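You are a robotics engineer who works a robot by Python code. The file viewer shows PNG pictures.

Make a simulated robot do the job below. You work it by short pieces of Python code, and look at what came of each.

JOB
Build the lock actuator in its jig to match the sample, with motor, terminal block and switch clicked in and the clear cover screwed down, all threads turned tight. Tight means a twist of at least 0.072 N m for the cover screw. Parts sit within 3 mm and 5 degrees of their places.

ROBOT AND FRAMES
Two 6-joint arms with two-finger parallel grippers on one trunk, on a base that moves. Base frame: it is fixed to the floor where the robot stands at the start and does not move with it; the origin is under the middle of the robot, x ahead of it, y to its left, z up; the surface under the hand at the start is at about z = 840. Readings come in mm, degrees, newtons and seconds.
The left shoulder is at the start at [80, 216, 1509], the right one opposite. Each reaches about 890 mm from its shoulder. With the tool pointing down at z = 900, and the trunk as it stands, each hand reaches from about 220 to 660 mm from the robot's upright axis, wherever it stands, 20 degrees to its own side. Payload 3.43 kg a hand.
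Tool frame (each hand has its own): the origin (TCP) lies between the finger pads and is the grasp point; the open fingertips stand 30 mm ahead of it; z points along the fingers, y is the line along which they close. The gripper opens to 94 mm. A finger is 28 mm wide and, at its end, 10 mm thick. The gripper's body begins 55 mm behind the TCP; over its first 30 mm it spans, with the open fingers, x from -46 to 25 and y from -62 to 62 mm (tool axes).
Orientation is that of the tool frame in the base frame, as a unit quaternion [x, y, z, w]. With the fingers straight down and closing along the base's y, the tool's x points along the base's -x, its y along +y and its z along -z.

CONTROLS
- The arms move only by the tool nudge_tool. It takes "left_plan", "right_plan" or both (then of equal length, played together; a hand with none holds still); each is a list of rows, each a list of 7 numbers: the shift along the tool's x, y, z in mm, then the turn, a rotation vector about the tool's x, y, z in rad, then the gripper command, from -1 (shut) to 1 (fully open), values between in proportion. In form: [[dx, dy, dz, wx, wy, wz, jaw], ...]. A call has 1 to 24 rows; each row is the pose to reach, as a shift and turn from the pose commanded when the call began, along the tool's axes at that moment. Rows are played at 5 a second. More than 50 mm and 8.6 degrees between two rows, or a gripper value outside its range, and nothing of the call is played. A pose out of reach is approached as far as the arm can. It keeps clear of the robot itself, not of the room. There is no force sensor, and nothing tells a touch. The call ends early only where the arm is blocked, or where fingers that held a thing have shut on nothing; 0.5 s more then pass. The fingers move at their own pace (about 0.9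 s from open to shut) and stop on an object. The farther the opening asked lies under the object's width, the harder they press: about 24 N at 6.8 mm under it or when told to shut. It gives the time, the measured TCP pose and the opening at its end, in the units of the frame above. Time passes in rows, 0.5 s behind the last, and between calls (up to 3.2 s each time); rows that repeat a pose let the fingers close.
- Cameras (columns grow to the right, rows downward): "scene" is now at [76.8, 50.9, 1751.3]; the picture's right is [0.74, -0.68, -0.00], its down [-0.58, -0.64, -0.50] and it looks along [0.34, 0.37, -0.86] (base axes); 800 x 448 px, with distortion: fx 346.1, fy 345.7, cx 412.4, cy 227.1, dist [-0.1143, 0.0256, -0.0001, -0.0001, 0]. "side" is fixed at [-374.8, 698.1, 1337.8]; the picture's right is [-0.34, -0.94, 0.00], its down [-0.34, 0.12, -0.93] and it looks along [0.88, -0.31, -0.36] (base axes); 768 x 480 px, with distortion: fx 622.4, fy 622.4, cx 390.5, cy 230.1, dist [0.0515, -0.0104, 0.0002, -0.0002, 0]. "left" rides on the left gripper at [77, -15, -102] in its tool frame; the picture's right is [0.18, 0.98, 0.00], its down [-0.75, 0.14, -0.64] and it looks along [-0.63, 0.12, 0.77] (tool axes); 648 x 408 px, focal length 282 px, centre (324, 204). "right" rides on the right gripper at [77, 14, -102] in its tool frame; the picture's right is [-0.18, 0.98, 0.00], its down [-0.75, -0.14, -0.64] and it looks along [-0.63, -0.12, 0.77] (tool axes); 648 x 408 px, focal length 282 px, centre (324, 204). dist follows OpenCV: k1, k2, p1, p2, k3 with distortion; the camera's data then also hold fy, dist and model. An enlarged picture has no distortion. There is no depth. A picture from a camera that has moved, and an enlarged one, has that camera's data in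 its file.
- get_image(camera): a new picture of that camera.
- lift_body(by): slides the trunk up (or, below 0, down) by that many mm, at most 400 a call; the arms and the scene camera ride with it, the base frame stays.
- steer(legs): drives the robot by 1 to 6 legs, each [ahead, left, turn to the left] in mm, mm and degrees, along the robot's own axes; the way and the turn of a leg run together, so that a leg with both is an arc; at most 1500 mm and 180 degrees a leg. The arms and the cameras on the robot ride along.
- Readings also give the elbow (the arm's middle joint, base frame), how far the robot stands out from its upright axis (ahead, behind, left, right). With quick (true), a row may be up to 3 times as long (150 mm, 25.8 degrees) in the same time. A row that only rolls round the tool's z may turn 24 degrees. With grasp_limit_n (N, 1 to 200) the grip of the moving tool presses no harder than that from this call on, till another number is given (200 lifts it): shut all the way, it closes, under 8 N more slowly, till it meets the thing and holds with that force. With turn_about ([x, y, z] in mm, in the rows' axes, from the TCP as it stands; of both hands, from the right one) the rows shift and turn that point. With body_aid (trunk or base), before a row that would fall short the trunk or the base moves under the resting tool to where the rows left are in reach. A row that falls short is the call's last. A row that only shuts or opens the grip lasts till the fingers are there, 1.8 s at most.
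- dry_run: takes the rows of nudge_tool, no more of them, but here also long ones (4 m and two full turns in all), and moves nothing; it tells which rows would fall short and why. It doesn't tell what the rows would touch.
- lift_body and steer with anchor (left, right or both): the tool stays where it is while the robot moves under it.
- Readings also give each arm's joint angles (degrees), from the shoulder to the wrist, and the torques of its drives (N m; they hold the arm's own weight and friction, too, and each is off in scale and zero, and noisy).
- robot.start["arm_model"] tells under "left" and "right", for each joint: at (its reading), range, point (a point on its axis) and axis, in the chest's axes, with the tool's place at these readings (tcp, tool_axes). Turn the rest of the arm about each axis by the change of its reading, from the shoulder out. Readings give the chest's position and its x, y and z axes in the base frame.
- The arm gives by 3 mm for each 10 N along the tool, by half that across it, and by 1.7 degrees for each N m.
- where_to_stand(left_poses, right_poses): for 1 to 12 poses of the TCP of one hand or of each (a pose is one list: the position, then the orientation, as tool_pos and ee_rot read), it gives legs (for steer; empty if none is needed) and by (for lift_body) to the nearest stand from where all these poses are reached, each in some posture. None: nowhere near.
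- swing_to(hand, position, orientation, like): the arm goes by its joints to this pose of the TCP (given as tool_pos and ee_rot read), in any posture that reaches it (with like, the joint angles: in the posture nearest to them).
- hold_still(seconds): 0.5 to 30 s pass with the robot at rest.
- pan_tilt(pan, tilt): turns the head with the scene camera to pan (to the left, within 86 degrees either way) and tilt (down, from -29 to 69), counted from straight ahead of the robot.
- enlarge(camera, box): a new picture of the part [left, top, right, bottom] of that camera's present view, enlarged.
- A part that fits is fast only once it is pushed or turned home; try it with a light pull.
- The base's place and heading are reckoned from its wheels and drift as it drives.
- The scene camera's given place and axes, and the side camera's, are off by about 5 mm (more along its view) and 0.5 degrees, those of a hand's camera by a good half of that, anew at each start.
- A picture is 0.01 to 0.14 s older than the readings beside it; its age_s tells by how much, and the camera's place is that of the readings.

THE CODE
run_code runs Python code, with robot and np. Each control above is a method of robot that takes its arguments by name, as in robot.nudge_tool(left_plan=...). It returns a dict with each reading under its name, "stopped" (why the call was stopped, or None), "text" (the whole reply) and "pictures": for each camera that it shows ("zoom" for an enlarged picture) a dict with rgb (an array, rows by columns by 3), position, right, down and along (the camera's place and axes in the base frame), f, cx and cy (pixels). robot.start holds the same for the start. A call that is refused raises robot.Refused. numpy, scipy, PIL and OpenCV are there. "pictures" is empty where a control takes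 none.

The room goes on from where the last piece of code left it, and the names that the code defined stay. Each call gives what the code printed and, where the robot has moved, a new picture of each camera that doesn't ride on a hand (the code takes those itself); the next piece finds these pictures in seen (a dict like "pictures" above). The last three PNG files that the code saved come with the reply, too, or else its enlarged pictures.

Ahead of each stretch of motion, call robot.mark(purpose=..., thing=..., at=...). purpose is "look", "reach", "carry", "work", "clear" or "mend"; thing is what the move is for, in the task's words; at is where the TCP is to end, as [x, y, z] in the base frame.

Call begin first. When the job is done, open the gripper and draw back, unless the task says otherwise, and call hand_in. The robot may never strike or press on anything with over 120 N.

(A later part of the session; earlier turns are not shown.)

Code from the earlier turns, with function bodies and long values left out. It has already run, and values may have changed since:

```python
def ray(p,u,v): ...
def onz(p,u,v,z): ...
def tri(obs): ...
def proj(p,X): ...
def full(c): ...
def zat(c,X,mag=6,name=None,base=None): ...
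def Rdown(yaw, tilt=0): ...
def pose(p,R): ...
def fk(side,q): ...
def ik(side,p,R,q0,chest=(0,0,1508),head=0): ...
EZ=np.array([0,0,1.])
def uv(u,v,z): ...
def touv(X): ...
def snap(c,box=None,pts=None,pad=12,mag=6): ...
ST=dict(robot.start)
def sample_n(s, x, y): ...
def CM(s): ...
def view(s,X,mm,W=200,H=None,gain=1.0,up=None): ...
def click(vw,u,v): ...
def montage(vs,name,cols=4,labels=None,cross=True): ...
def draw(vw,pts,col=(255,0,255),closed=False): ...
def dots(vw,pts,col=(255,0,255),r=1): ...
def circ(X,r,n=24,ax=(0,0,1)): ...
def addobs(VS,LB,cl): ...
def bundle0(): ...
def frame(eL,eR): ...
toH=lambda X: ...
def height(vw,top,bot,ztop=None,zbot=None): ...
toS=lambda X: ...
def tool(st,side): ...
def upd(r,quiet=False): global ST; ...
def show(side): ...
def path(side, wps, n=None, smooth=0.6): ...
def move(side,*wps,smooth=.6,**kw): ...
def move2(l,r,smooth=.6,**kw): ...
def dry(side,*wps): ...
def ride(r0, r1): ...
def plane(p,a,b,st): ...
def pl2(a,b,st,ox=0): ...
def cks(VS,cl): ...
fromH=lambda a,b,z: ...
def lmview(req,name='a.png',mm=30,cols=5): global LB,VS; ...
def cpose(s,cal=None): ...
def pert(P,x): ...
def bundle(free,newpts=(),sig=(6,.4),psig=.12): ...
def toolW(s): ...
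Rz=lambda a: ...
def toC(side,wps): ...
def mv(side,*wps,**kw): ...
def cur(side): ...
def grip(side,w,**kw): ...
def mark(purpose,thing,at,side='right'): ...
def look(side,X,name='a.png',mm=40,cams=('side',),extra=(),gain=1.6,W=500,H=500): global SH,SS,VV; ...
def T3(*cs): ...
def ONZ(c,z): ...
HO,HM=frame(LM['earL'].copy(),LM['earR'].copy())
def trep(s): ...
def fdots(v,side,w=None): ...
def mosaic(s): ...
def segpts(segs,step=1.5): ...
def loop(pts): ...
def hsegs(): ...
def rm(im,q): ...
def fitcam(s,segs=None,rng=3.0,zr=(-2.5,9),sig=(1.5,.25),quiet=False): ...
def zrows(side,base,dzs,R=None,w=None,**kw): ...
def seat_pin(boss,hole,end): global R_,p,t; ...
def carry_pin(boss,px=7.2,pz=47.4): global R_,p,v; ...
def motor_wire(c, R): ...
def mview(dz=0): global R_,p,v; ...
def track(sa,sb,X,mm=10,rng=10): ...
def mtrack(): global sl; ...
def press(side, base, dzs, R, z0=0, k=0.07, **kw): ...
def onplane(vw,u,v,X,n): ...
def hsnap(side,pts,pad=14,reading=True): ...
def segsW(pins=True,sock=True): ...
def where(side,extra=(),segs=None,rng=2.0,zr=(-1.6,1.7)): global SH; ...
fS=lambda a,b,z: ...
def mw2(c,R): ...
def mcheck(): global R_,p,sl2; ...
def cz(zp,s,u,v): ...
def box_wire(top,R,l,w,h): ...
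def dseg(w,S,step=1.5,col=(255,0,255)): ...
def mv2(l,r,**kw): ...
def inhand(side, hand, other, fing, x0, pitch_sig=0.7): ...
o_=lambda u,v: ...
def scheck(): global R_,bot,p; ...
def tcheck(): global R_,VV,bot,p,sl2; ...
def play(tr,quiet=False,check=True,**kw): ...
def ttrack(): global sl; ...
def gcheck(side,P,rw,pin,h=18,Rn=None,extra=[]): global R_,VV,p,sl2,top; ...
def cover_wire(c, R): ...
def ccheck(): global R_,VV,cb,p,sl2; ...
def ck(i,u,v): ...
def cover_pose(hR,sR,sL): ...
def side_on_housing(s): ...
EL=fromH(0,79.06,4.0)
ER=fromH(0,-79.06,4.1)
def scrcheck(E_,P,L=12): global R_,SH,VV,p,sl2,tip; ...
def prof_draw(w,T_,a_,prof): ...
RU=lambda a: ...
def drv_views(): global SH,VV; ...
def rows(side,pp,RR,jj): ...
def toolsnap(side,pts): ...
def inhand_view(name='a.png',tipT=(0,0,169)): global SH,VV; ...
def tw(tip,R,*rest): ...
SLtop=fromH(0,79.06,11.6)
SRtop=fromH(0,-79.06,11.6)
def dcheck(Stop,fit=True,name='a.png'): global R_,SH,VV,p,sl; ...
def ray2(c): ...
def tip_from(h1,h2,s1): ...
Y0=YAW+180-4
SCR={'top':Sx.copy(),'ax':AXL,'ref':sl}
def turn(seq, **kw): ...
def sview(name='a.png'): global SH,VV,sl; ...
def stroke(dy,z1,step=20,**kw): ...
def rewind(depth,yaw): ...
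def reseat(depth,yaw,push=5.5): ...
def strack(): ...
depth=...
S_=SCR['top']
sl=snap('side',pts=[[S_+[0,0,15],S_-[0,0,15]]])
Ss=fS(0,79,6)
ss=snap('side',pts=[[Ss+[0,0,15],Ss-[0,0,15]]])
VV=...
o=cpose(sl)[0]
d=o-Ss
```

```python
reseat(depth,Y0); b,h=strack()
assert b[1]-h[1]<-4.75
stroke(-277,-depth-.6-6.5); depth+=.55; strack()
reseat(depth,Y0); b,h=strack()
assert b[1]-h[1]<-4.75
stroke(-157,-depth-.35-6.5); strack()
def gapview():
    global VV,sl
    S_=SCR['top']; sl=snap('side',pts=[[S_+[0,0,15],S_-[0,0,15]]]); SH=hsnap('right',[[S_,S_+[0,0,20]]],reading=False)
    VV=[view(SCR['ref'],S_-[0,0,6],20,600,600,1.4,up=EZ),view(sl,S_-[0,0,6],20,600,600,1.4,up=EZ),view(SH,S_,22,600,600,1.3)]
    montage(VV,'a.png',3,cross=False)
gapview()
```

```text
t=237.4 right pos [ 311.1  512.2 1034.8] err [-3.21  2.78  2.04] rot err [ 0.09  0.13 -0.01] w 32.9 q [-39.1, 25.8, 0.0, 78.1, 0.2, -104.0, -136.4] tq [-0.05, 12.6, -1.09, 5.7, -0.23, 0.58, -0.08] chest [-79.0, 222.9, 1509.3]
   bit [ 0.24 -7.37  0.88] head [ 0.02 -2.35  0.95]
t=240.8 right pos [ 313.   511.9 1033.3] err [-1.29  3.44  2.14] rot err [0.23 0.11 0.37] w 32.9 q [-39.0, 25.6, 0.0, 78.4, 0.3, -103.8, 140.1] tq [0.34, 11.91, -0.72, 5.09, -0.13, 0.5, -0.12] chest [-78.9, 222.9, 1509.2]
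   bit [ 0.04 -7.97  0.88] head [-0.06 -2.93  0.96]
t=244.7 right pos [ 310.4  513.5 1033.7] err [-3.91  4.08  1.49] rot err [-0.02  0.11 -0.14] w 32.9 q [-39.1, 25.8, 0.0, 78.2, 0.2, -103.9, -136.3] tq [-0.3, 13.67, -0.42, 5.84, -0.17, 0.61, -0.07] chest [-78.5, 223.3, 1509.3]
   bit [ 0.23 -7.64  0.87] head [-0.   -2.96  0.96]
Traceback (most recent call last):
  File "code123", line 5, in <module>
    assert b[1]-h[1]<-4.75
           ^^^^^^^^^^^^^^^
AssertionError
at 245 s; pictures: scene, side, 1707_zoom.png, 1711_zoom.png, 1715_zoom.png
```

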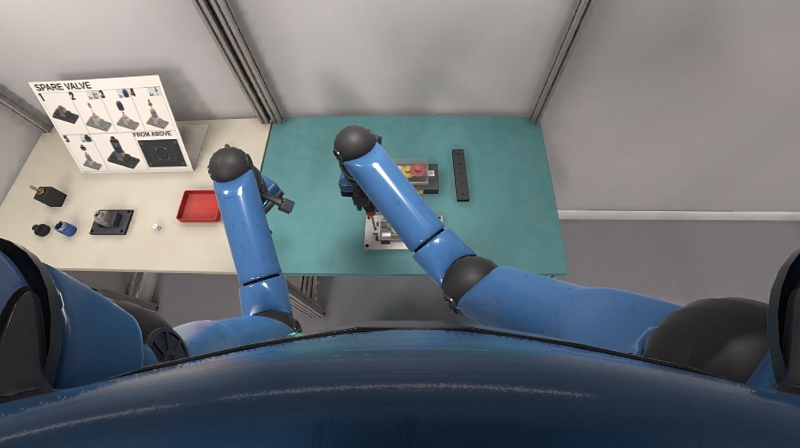

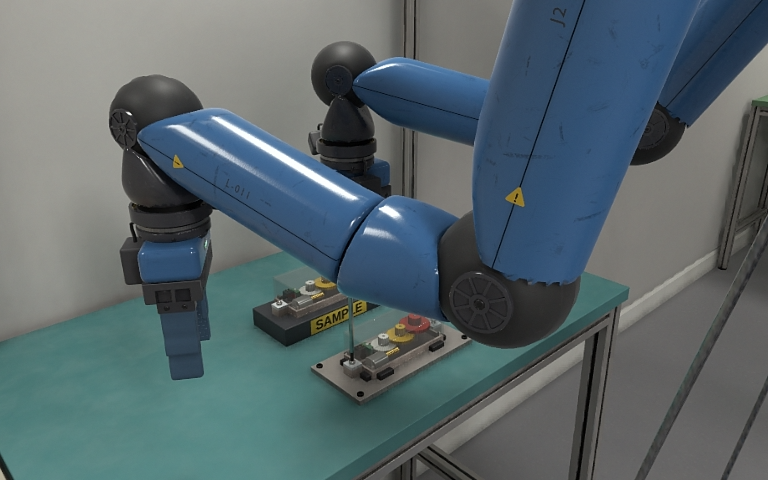

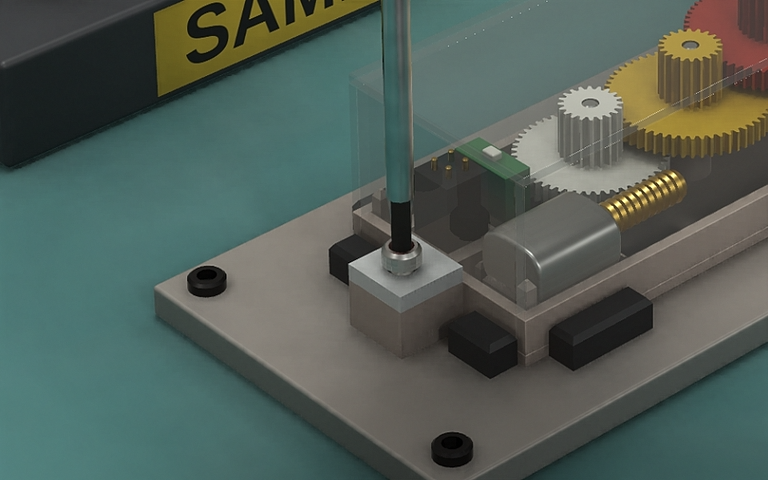

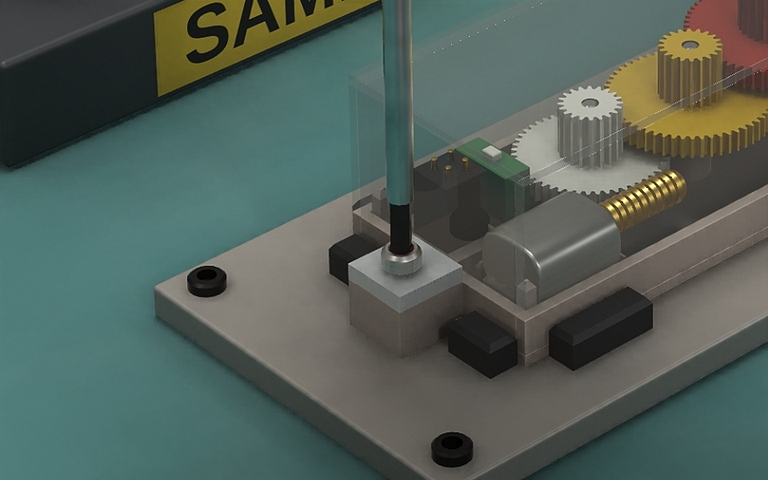

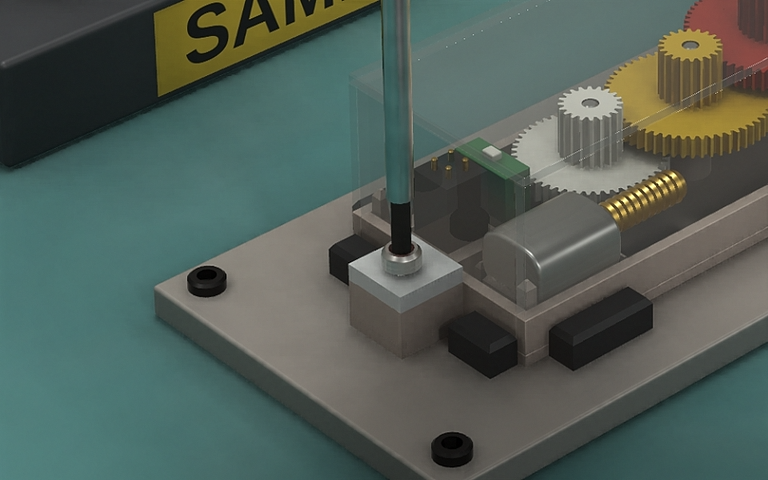

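```python
stroke(-157,-depth-.35-7.0); strack()
def gapview():
    global VV,sl
    S_=SCR['top']; sl=snap('side',pts=[[S_+[0,0,15],S_-[0,0,15]]]); SH=hsnap('right',[[S_,S_+[0,0,20]]],reading=False)
    VV=[view(SCR['ref'],S_-[0,0,6],20,600,600,1.4,up=EZ),view(sl,S_-[0,0,6],20,600,600,1.4,up=EZ),view(SH,S_,22,600,600,1.3)]
    montage(VV,'a.png',3,cross=False)
gapview()
```

```text
t=246.9 right pos [ 313.   513.1 1033.7] err [-2.52  4.42  3.34] rot err [0.32 0.13 0.26] w 32.9 q [-38.9, 25.7, 0.0, 78.1, 0.4, -103.7, 20.1] tq [-0.22, 11.93, -0.48, 5.26, -0.08, 0.43, -0.14] chest [-79.0, 223.1, 1509.2]
   bit [ 0.91 -8.29  0.52] head [-0.05 -3.3   0.96]
at 247 s; pictures: scene, side, a.png
```

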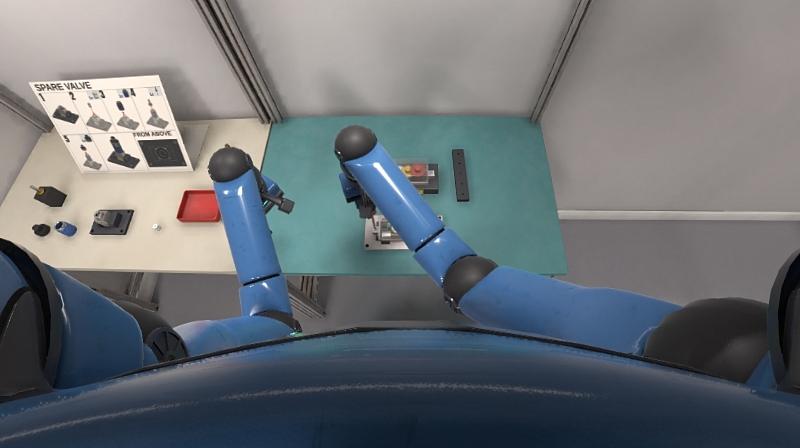

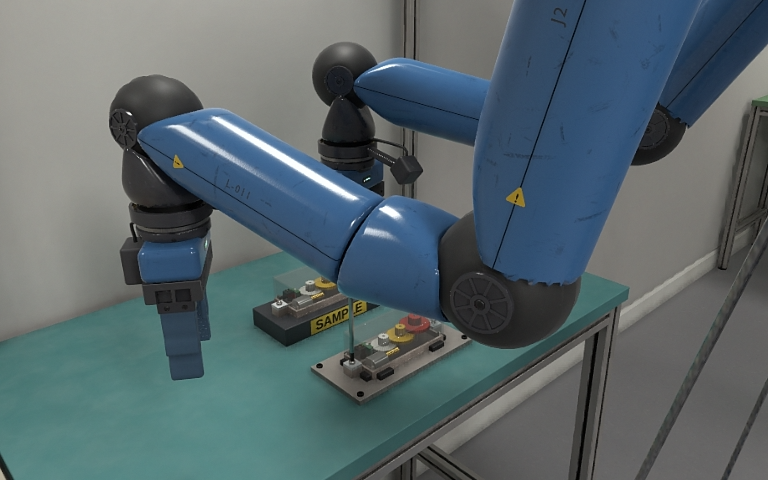

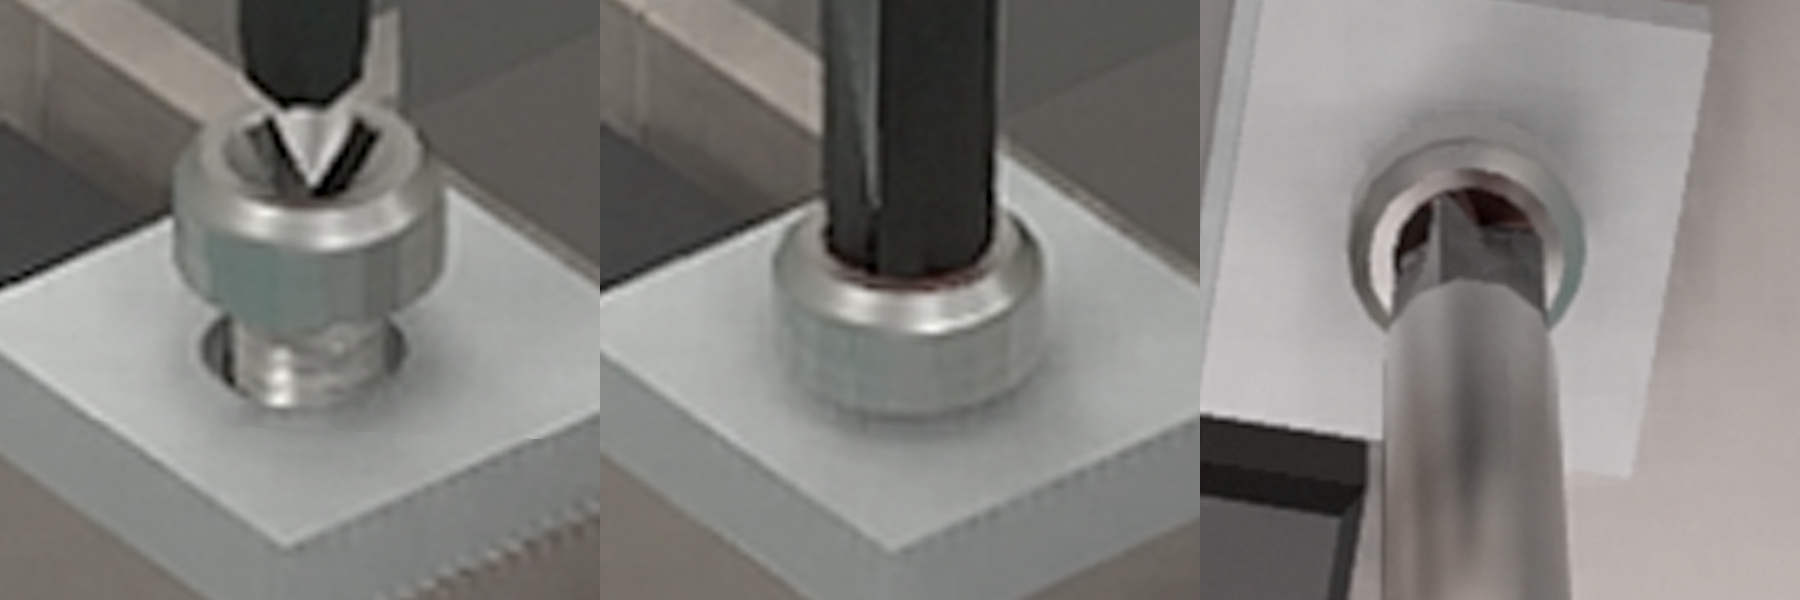

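```python
def tq7(n=4):
    v=[]
    for i in range(n):
        r=robot.get_image(camera='right')
        if 'right_joint torques' in r: v.append(r['right_joint torques'][6])
    return v
print(tq7())
stroke(-120,-depth-.6-7.5); depth+=.6; strack(); print(tq7())
gapview()
```

```text
[]
t=248.6 right pos [ 311.7  511.3 1032.3] err [-2.59  2.84  2.69] rot err [0.3  0.2  0.21] w 32.9 q [-39.0, 25.5, 0.0, 78.5, 0.3, -103.7, 140.3] tq [0.15, 11.03, -0.41, 4.97, -0.09, 0.5, -0.09] chest [-79.0, 222.9, 1509.2]
   bit [-0.01 -8.56  0.85] head [-0.11 -3.56  0.96]
[]
at 249 s; pictures: scene, side, a.png
```

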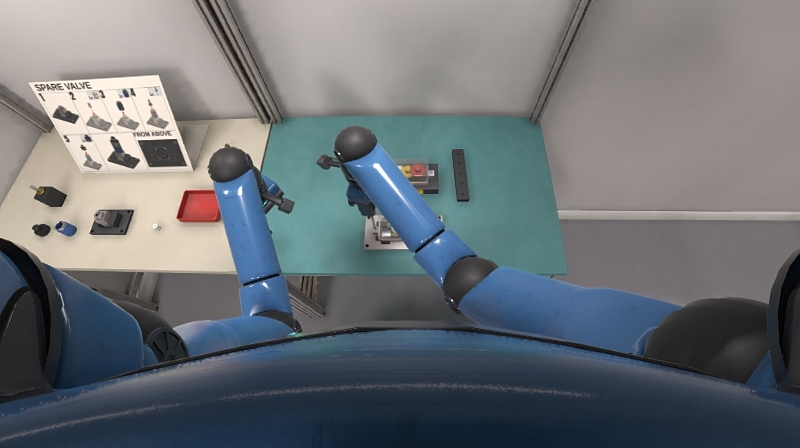

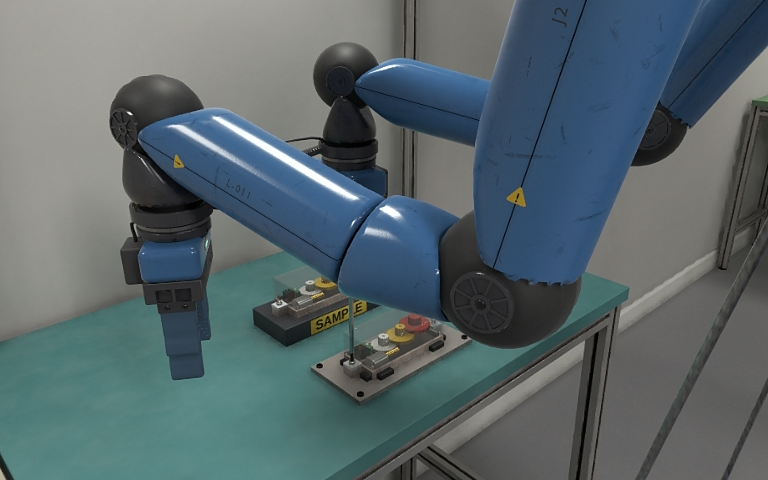

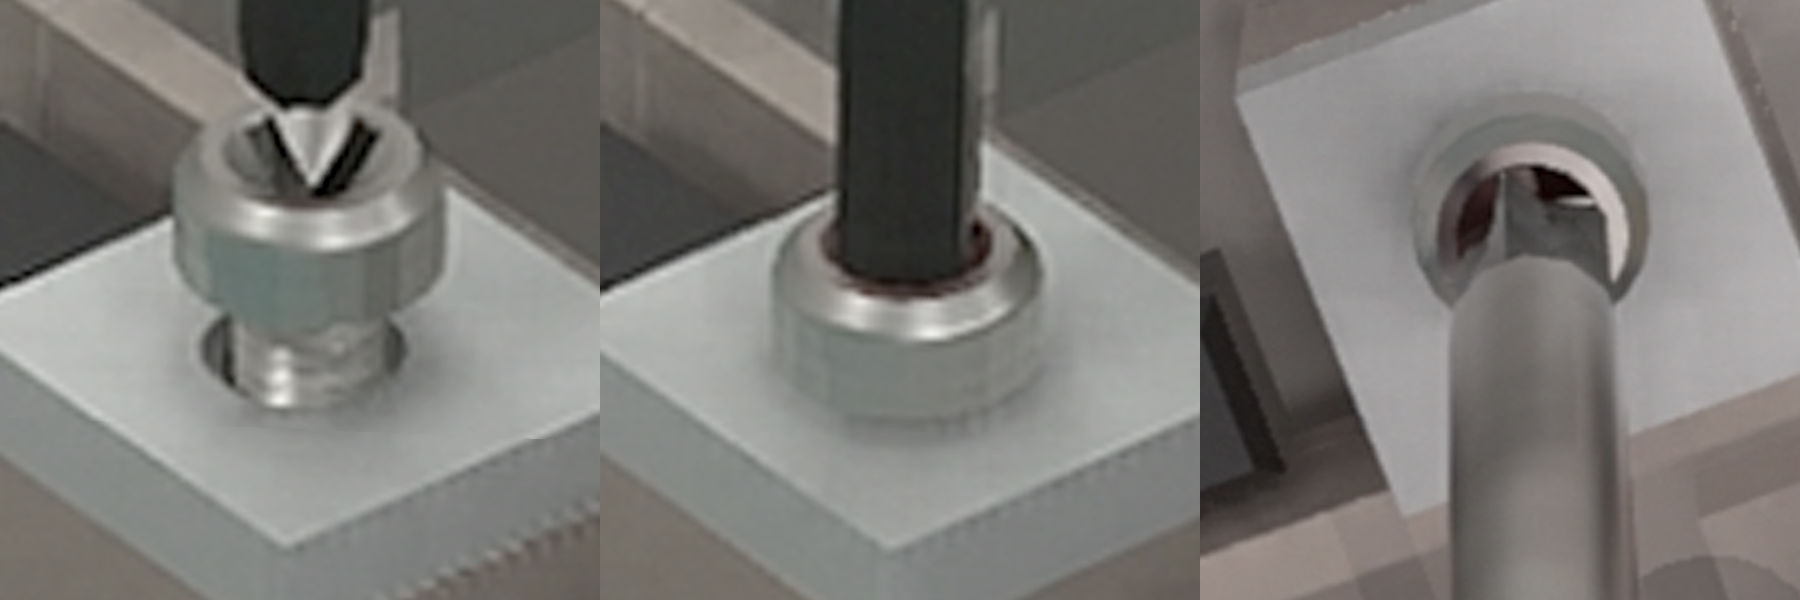

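```python
reseat(depth,Y0,7); b,h=strack()
assert b[1]-h[1]<-4.6
LOG=[]
for k,d_ in enumerate([40,30,30,30,30,30,30]):
    stroke(-d_,-depth-.2-8.0)
    t7=ST['right_joint torques'][6]; LOG.append((SCR['yaw'],t7)); b,h=strack()
    if abs(t7+.11)>.07: break
print(LOG); gapview()
```

```text
512.2, 1033.2], 'right_ee_rot': [0.172, 0.985, 0.004, -0.001], 'right_width': 32.9, 'right_joint angles': [-38.9, 25.4, 0.0, 78.5, 0.3, -103.5, 82.9], 'right_joint torques': [0.49, 11.77, -0.68, 4.34, 0.04, 0.45, 0.04], 'right_elbow': [168.3, 227.7, 1198.0], 'trunk travel left (down, up)': [-840.0, 0.0], 'robot x, y, heading': [-79.8, 222.1, 24.1], 'stands out': [527.0, 387.0, 384.0, 374.0], 'chest position': [-78.3, 222.8, 1510.0], 'chest axes': [[0.9128, 0.4085, 0.0004], [-0.4085, 0.9128, 0.0001], [-0.0004, -0.0003, 1.0]], 'head pan, tilt': [0.0, 65.9], 'pictures': {'scene': {'position': array([  76.8,   50.9, 1751.3]), 'right': array([ 0.74, -0.68, -0.  ]), 'down': array([-0.58, -0.64, -0.5 ]), 'along': array([ 0.34,  0.37, -0.86]), 'f': 346.1, 'cx': 412.4, 'cy': 227.1, 'fy': 345.7, 'dist': array([-0.11,  0.03, -0.  , -0.  ,  0.  ]), 'model': 'radial', 'age_s': 0.028, 'rgb': array([[[190, 182, 176],
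        [191, 182, 177],
        [189, 181, 176],
        ...,
        [133, 127, 126],
        [132, 127, 126],
        [131, 128, 125]],

       [[192, 184, 179],
        [191, 182, 177],
        [191, 182, 177],
        ...,
        [130, 125, 124],
        [130, 125, 124],
        [132, 127, 126]],

       [[188, 179, 176],
        [190, 181, 177],
        [191, 182, 178],
        ...,
        [130, 125, 123],
        [131, 126, 125],
        [129, 124, 124]],

       ...,

       [[ 50,  72, 102],
        [ 49,  71, 100],
        [ 50,  72, 101],
        ...,
        [118, 114, 115],
        [119, 115, 116],
        [122, 118, 118]],

       [[ 50,  72, 102],
        [ 51,  73, 102],
        [ 49,  71, 100],
        ...,
        [120, 116, 117],
        [120, 116, 117],
        [120, 116, 117]],

       [[ 50,  72, 101],
        [ 51,  72, 103],
        [ 51,  72, 103],
        ...,
        [120, 115, 117],
        [120, 115, 117],
        [121, 115, 117]]], shape=(448, 800, 3), dtype=uint8)}, 'right': {'position': array([ 450.7,   83.7, 1164.5]), 'right': array([0.18, 0.98, 0.  ]), 'down': array([ 0.75, -0.14,  0.64]), 'along': array([ 0.63, -0.12, -0.77]), 'f': 282.5, 'cx': 324.0, 'cy': 204.0, 'age_s': 0.035, 'rgb': array([[[105, 100, 102],
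        [111, 105, 108],
        [112, 106, 110],
        ...,
        [ 94, 132, 133],
        [ 94, 133, 134],
        [ 93, 132, 132]],

       [[111, 105, 108],
        [114, 109, 112],
        [114, 108, 111],
        ...,
        [ 97, 135, 136],
        [ 97, 135, 136],
        [ 95, 134, 134]],

       [[111, 106, 109],
        [114, 108, 111],
        [115, 109, 111],
        ...,
        [ 95, 133, 134],
        [ 96, 134, 135],
        [ 94, 133, 133]],

       ...,

       [[ 76,  73,  71],
        [ 78,  75,  72],
        [ 79,  76,  73],
        ...,
        [150, 145, 144],
        [149, 143, 142],
        [149, 143, 141]],

       [[ 77,  74,  72],
        [ 79,  76,  74],
        [ 80,  76,  73],
        ...,
        [149, 144, 142],
        [151, 145, 143],
        [149, 143, 140]],

       [[ 79,  76,  74],
        [ 80,  76,  74],
        [ 82,  77,  75],
        ...,
        [150, 145, 143],
        [150, 145, 143],
        [150, 142, 141]]], shape=(408, 648, 3), dtype=uint8)}, 'left': {'position': array([ 321.7,  482.2, 1163.1]), 'right': array([-0.18,  0.98, -0.  ]), 'down': array([0.75, 0.14, 0.64]), 'along': array([ 0.63,  0.12, -0.77]), 'f': 282.5, 'cx': 324.0, 'cy': 204.0, 'age_s': 0.039, 'rgb': array([[[104, 132, 131],
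        [101, 129, 128],
        [103, 131, 130],
        ...,
        [101, 146, 145],
        [103, 147, 146],
        [100, 145, 143]],

       [[103, 131, 130],
        [103, 131, 130],
        [103, 132, 130],
        ...,
        [102, 147, 145],
        [104, 148, 146],
        [103, 148, 146]],

       [[103, 130, 130],
        [104, 132, 130],
        [103, 132, 130],
        ...,
        [ 99, 143, 141],
        [ 98, 142, 140],
        [ 98, 141, 140]],

       ...,

       [[134, 129, 123],
        [133, 127, 123],
        [135, 129, 125],
        ...,
        [190, 186, 182],
        [191, 187, 182],
        [190, 185, 179]],

       [[131, 126, 121],
        [132, 127, 123],
        [132, 127, 124],
        ...,
        [189, 186, 181],
        [190, 186, 181],
        [192, 188, 182]],

       [[131, 126, 122],
        [133, 128, 124],
        [134, 129, 126],
        ...,
        [188, 185, 181],
        [190, 186, 182],
        [190, 186, 182]]], shape=(408, 648, 3), dtype=uint8)}, 'side': {'position': array([-374.8,  698.1, 1337.8]), 'right': array([-0.34, -0.94,  0.  ]), 'down': array([-0.34,  0.12, -0.93]), 'along': array([ 0.88, -0.31, -0.36]), 'f': 622.4, 'cx': 390.5, 'cy': 230.1, 'fy': 622.4, 'dist': array([ 0.05, -0.01,  0.  , -0.  ,  0.  ]), 'model': 'radial', 'age_s': 0.042, 'rgb': array([[[168, 165, 157],
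        [167, 165, 157],
        [165, 163, 156],
        ...,
        [167, 165, 156],
        [168, 166, 158],
        [169, 167, 159]],

       [[167, 164, 157],
        [167, 165, 158],
        [165, 163, 156],
        ...,
        [168, 166, 158],
        [167, 164, 157],
        [169, 167, 160]],

       [[164, 163, 155],
        [166, 164, 156],
        [166, 164, 157],
        ...,
        [168, 166, 158],
        [168, 165, 158],
        [169, 167, 160]],

       ...,

       [[178, 173, 151],
        [178, 173, 151],
        [180, 175, 154],
        ...,
        [103, 102, 101],
        [103, 102, 102],
        [102, 102, 102]],

       [[179, 175, 152],
        [178, 174, 152],
        [179, 174, 153],
        ...,
        [103, 102, 101],
        [104, 103, 103],
        [105, 104, 103]],

       [[178, 173, 151],
        [177, 173, 151],
        [179, 174, 152],
        ...,
        [103, 101, 101],
        [105, 102, 103],
        [105, 102, 102]]], shape=(480, 768, 3), dtype=uint8)}}, 'arm_model': {'left': {'at': [41.28, 13.87, 0.0, 101.35, 0.0, -115.17, -41.28], 'range': [[-107.0, 107.0], [-66.0, 124.0], [0.0, 0.0], [2.0, 147.0], [-164.0, 164.0], [-115.0, 115.0], [-172.0, 172.0]], 'point': [[79.6, 215.4, 102.1], [79.7, 215.4, 0.3], [99.3, 232.7, -105.3], [172.0, 296.5, -342.7], [253.0, 367.6, -332.9], [399.8, 496.4, -240.8], [399.8, 496.5, -310.8]], 'axis': [[-0.0002, -0.0001, 1.0], [0.6597, -0.7515, 0.0001], [0.0, 0.0, 0.0], [0.6597, -0.7515, 0.0001], [-0.6797, -0.5968, -0.4264], [0.6598, -0.7515, 0.0], [-0.0009, -0.0008, 1.0]], 'slides': [False, False, False, False, False, False, False], 'tcp': [400.0, 496.6, -445.8], 'tool_axes': [[-1.0, 0.0, -0.0009], [0.0, 1.0, 0.0008], [0.0009, 0.0008, -1.0]]}, 'right': {'at': [-32.46, 30.27, 0.0, 75.95, 0.0, -106.22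, 32.46], 'range': [[-107.0, 107.0], [-66.0, 124.0], [0.0, 0.0], [2.0, 147.0], [-164.0, 164.0], [-115.0, 115.0], [-172.0, 172.0]], 'point': [[79.6, -215.8, 102.1], [79.7, -215.8, 0.2], [125.9, -186.4, -93.7], [260.9, -100.6, -294.1], [351.9, -42.7, -301.2], [526.9, 68.6, -240.9], [526.9, 68.6, -310.9]], 'axis': [[0.0002, 0.0001, -1.0], [0.5367, -0.8438, 0.0], [0.0, 0.0, 0.0], [0.5367, -0.8438, 0.0], [0.8102, 0.5153, 0.2795], [0.5366, -0.8438, 0.0001], [0.0002, 0.0001, -1.0]], 'slides': [False, False, False, False, False, False, False], 'tcp': [526.9, 68.6, -445.9], 'tool_axes': [[-1.0, 0.0001, -0.0002], [0.0001, 1.0, 0.0001], [0.0002, 0.0001, -1.0]]}}, "left joints allow a turn about the tool's z of": [210.0, -130.0], "right joints allow a turn about the tool's z of": [80.0, -250.0], 'right hand out of reach, approached as far as the arm can': 'row 15 (row 15: the arm would meet the other arm; short by 17.0 mm and 0.0 degrees)'}, {'left': (array([ 191.34,  706.05, 1021.7 ]), Rotation.from_matrix(array([[-0.17, -0.99,  0.  ],
                            [-0.99,  0.17,  0.  ],
                            [-0.  ,  0.  , -1.  ]]))), 'right': (array([ 314.93,  508.21, 1028.91]), Rotation.from_matrix(array([[-0.94,  0.35,  0.  ],
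                            [ 0.35,  0.94,  0.  ],
                            [ 0.  ,  0.  , -1.  ]])))}), (np.float64(-20.596047637965057), 0.04)]
at 258 s; pictures: scene, side, a.png
```

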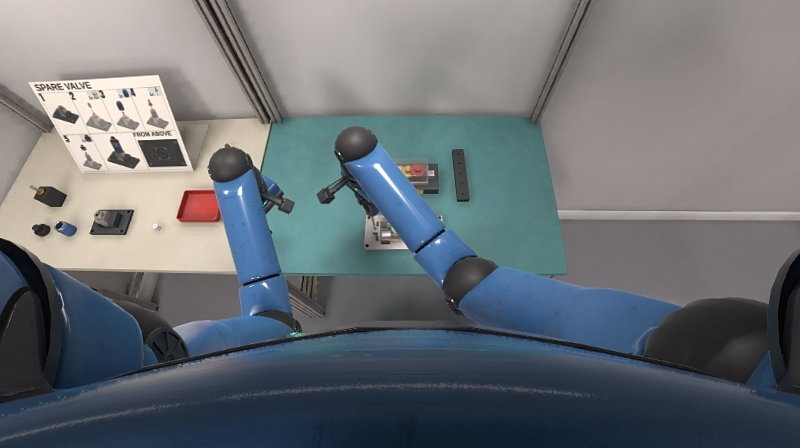

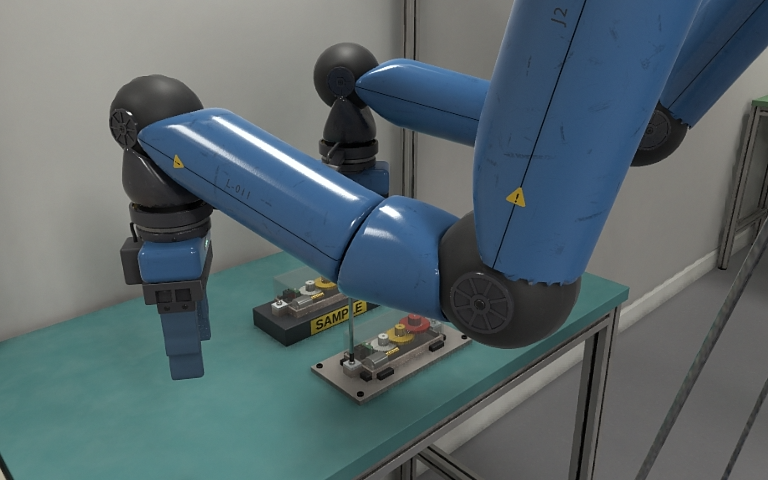

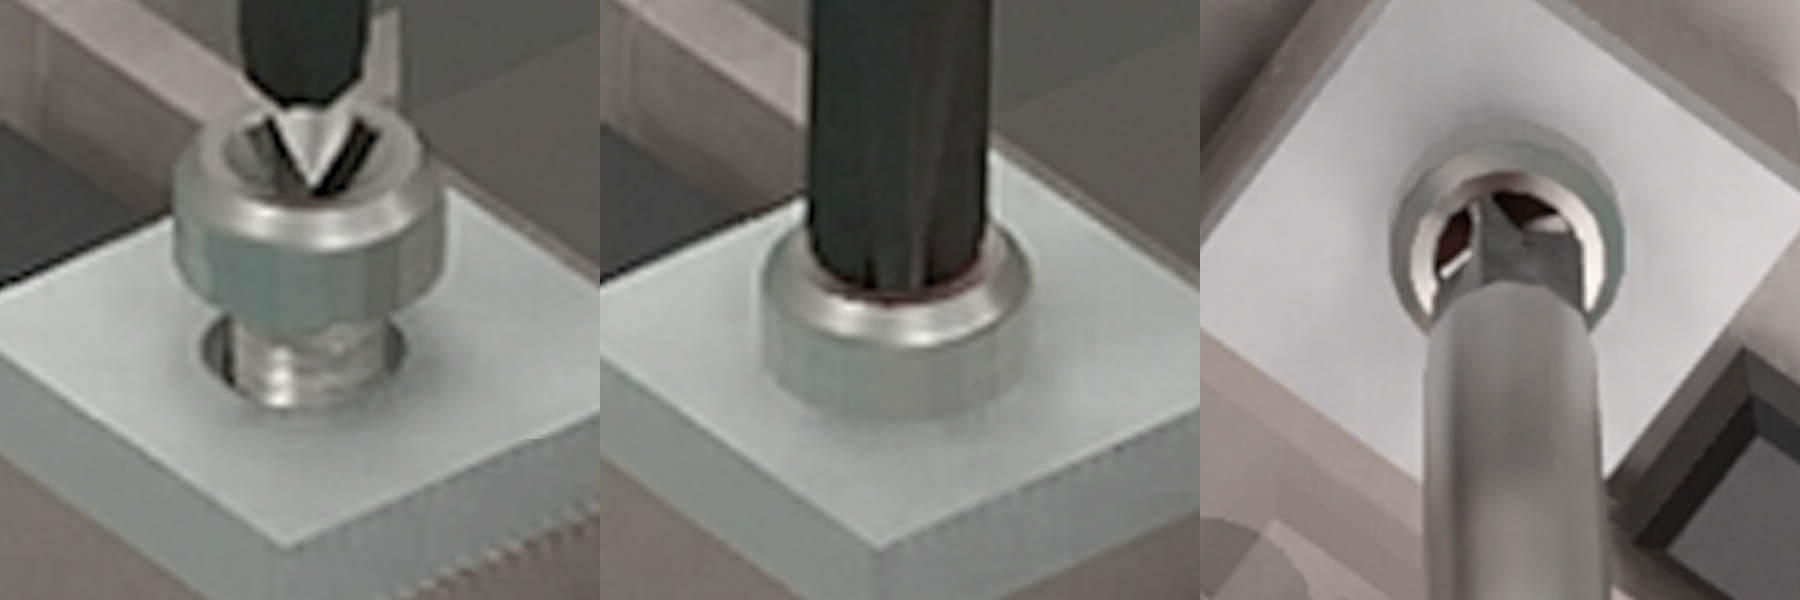

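```python
for e in LOG:
    if len(e)==2 and not isinstance(e[0],dict): continue
    s=[x for x in e if isinstance(x,dict) and 't' in x][0]
    print(s['t'],s['right_tool_pos'],s['right_width'],s['right_joint angles'][6],s['right_joint torques'])
strack()
r=robot.dry_run(right_plan=[[0,0,0,0,0,0,-1]]); print(r.keys(), r['text'][:300])
r=robot.get_image(camera='right'); print(r.keys(), r['text'][:300])
```

```text
253.5 [311.6, 512.8, 1031.7] 32.9 -96.8 [-0.49, 11.64, -0.25, 3.96, -0.1, 0.42, -0.05]
254.3 [311.7, 512.0, 1032.9] 32.9 -67.0 [0.02, 11.25, -0.71, 3.94, -0.02, 0.35, -0.08]
255.0 [311.6, 512.0, 1032.8] 32.9 -36.9 [-0.38, 11.29, -0.38, 4.3, -0.14, 0.53, -0.1]
255.7 [311.6, 511.5, 1032.8] 32.9 -7.0 [0.26, 10.08, -0.64, 3.46, -0.03, 0.39, -0.06]
256.4 [311.7, 511.6, 1032.7] 32.9 23.0 [0.03, 11.25, -0.32, 4.8, -0.07, 0.58, -0.11]
257.1 [311.8, 511.5, 1032.7] 32.9 52.9 [-0.4, 11.25, -0.72, 4.23, -0.25, 0.32, -0.04]
258.0 [311.6, 512.2, 1033.2] 32.9 82.9 [0.49, 11.77, -0.68, 4.34, 0.04, 0.45, 0.04]
   bit [ 0.68 -8.84  0.51] head [-0.41 -3.78  0.95]
dict_keys(['stopped', 'text', 'every row is in reach', 'pictures']) every row is in reach
dict_keys(['stopped', 'text', 'taken', 'pictures']) taken
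at 258 s; pictures: scene, side, 1781_zoom.png
```

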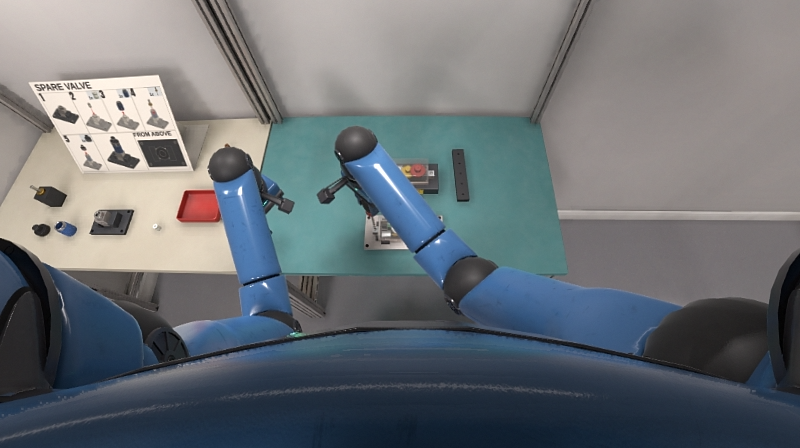

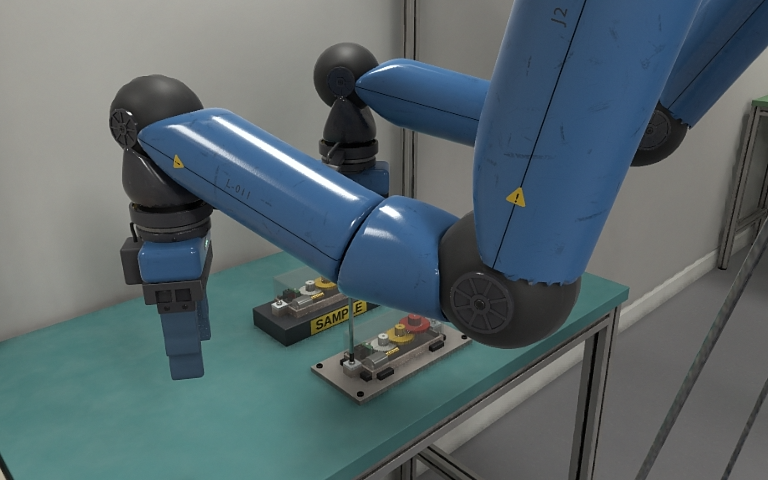

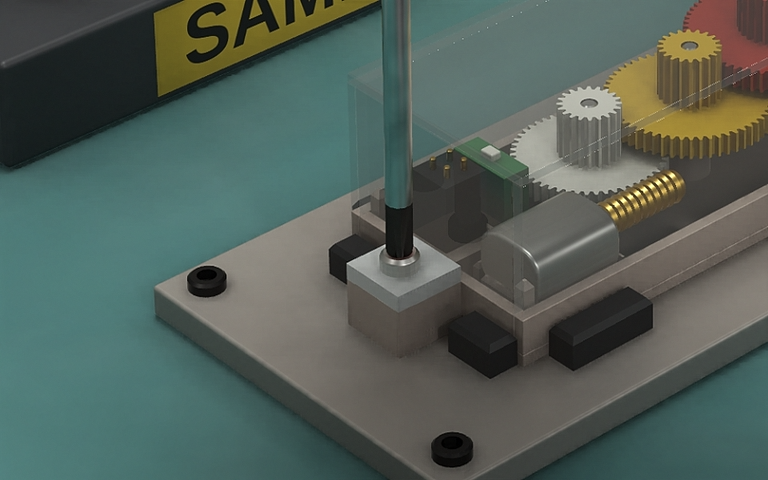

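```python
tt=[]
for i in range(3):
    r=robot.hold_still(seconds=0.5); tt.append(r['right_joint torques'][6])
print(tt, r['right_joint angles'], r['right_width'], r['t'])
```

```text
[-0.04, -0.04, -0.06] [-38.9, 25.5, 0.0, 78.4, 0.4, -103.5, 83.0] 32.9 259.5
at 259 s; pictures: scene, side
```

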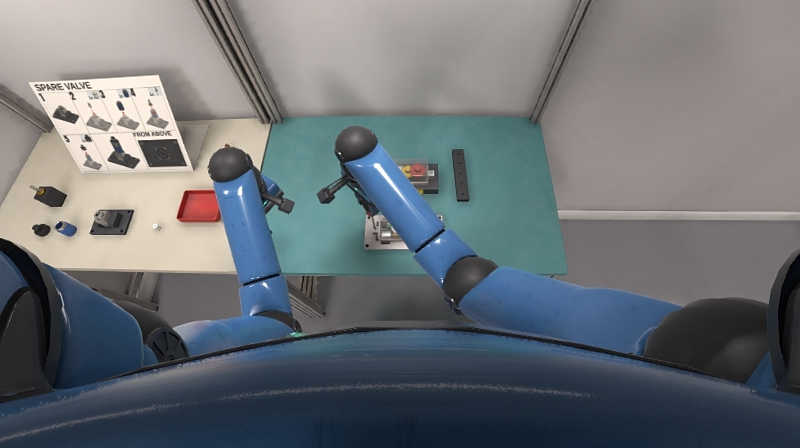

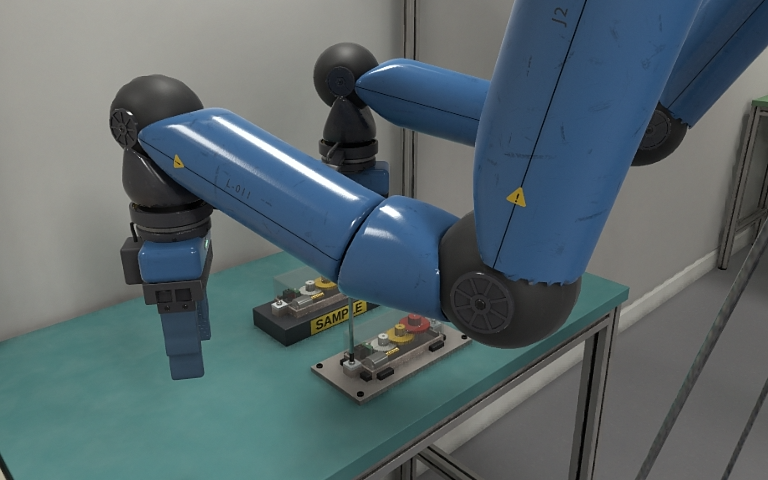

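```python
def tqavg(n=2):
    tt=[ST['right_joint torques'][6]]
    for i in range(n): tt.append(robot.hold_still(seconds=0.5)['right_joint torques'][6])
    print('   tq',tt,'net',round(np.mean(tt)+.11,3)); return np.mean(tt)+.11
stroke(-15,-depth-.25-9.0); tqavg(); strack(); gapview()
```

```text
t=260.0 right pos [ 311.2  512.4 1033.2] err [-3.54  4.19  5.34] rot err [ 0.47 -0.03  0.85] w 32.9 q [-39.0, 25.5, 0.0, 78.3, 0.2, -103.4, 97.6] tq [0.8, 10.81, -0.74, 4.01, -0.13, 0.5, 0.11] chest [-79.5, 222.7, 1507.1]
   tq [0.11, 0.07, 0.05] net 0.187
   bit [ 0.6  -8.85  0.51] head [-0.46 -3.78  0.95]
at 261 s; pictures: scene, side, a.png
```

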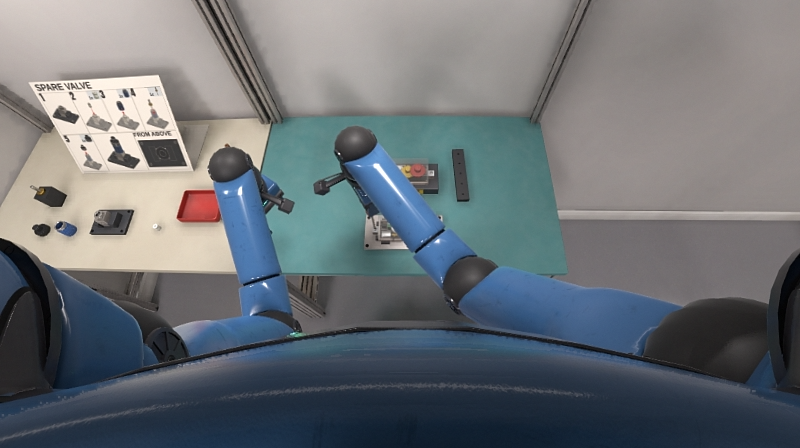

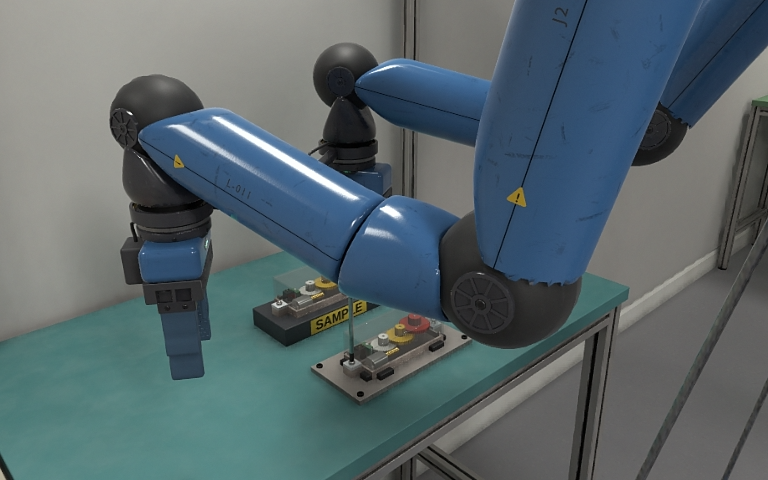

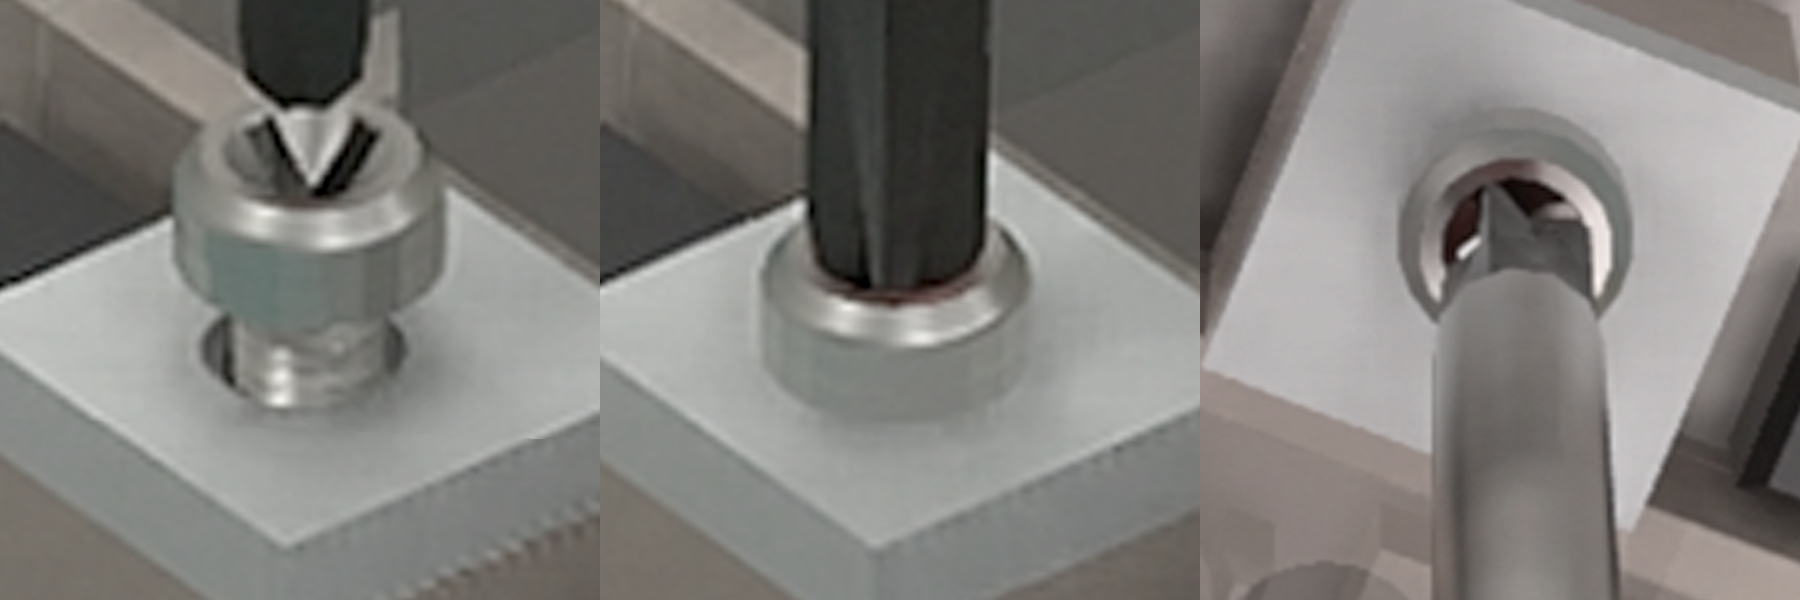

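```python
print(touv(fromH(48,0,0)),touv(HO), toH(SCR['ax'])-toH(SCR['top']))
y0=SCR['yaw']; SCRL=dict(SCR)
mark('carry','screwdriver to the right cover screw',SRtop+[0,0,6+167.5])
ax=SCR['ax']
wps=[tw(ax+[0,0,-6.8],Rdown(y0+3),0,4),tw(ax+[0,0,-1.5],Rdown(y0+5),0,4),tw(ax+[0,0,5],Rdown(y0+12),0,8),
     tw(fromH(22,86,21),Rdown(y0+40),0,20),tw(fromH(45,72,21),Rdown(y0+70),0,20),tw(fromH(49,0,21),Rdown(y0+120),0,25),
     tw(fromH(45,-72,21),Rdown(y0+170),0,25),tw(fromH(22,-86,21),Rdown(y0+203),0,20),tw(SRtop+[0,0,6],Rdown(Y0),0,10)]
mv('right',*wps)
dcheck(SRtop)
```

```text
[540.6  260.51 860.77] [492.6  260.76 860.77] [ 1.17 -0.84  0.  ]
t=268.5 right pos [ 374.6  367.1 1044. ] err [-0.94  2.36 -2.3 ] rot err [-0.06  0.34  0.22] w 32.9 q [-22.5, 12.8, 0.0, 99.6, 0.2, -112.5, -153.3] tq [-0.36, 12.18, -0.59, 7.59, -0.11, 0.0, -0.07] chest [-78.0, 222.2, 1508.1]
fit 740 of 752 inl 491 med px 0.76 x [ 1.43 -1.78 -0.45  0.22  0.53  0.43]
toolW [ 377.74  362.74 1046.03] off [ 2.19 -2.   -0.27] rot [0.22 0.53 0.13] | vs reading [ 3.14 -4.36  2.03]
housing shift [0.13 0.21 0.47] [ 0.34 -0.13  0.64]
tip by hand [ -1.38 -79.91  17.81]
at 268 s; pictures: scene, side, a.png
```

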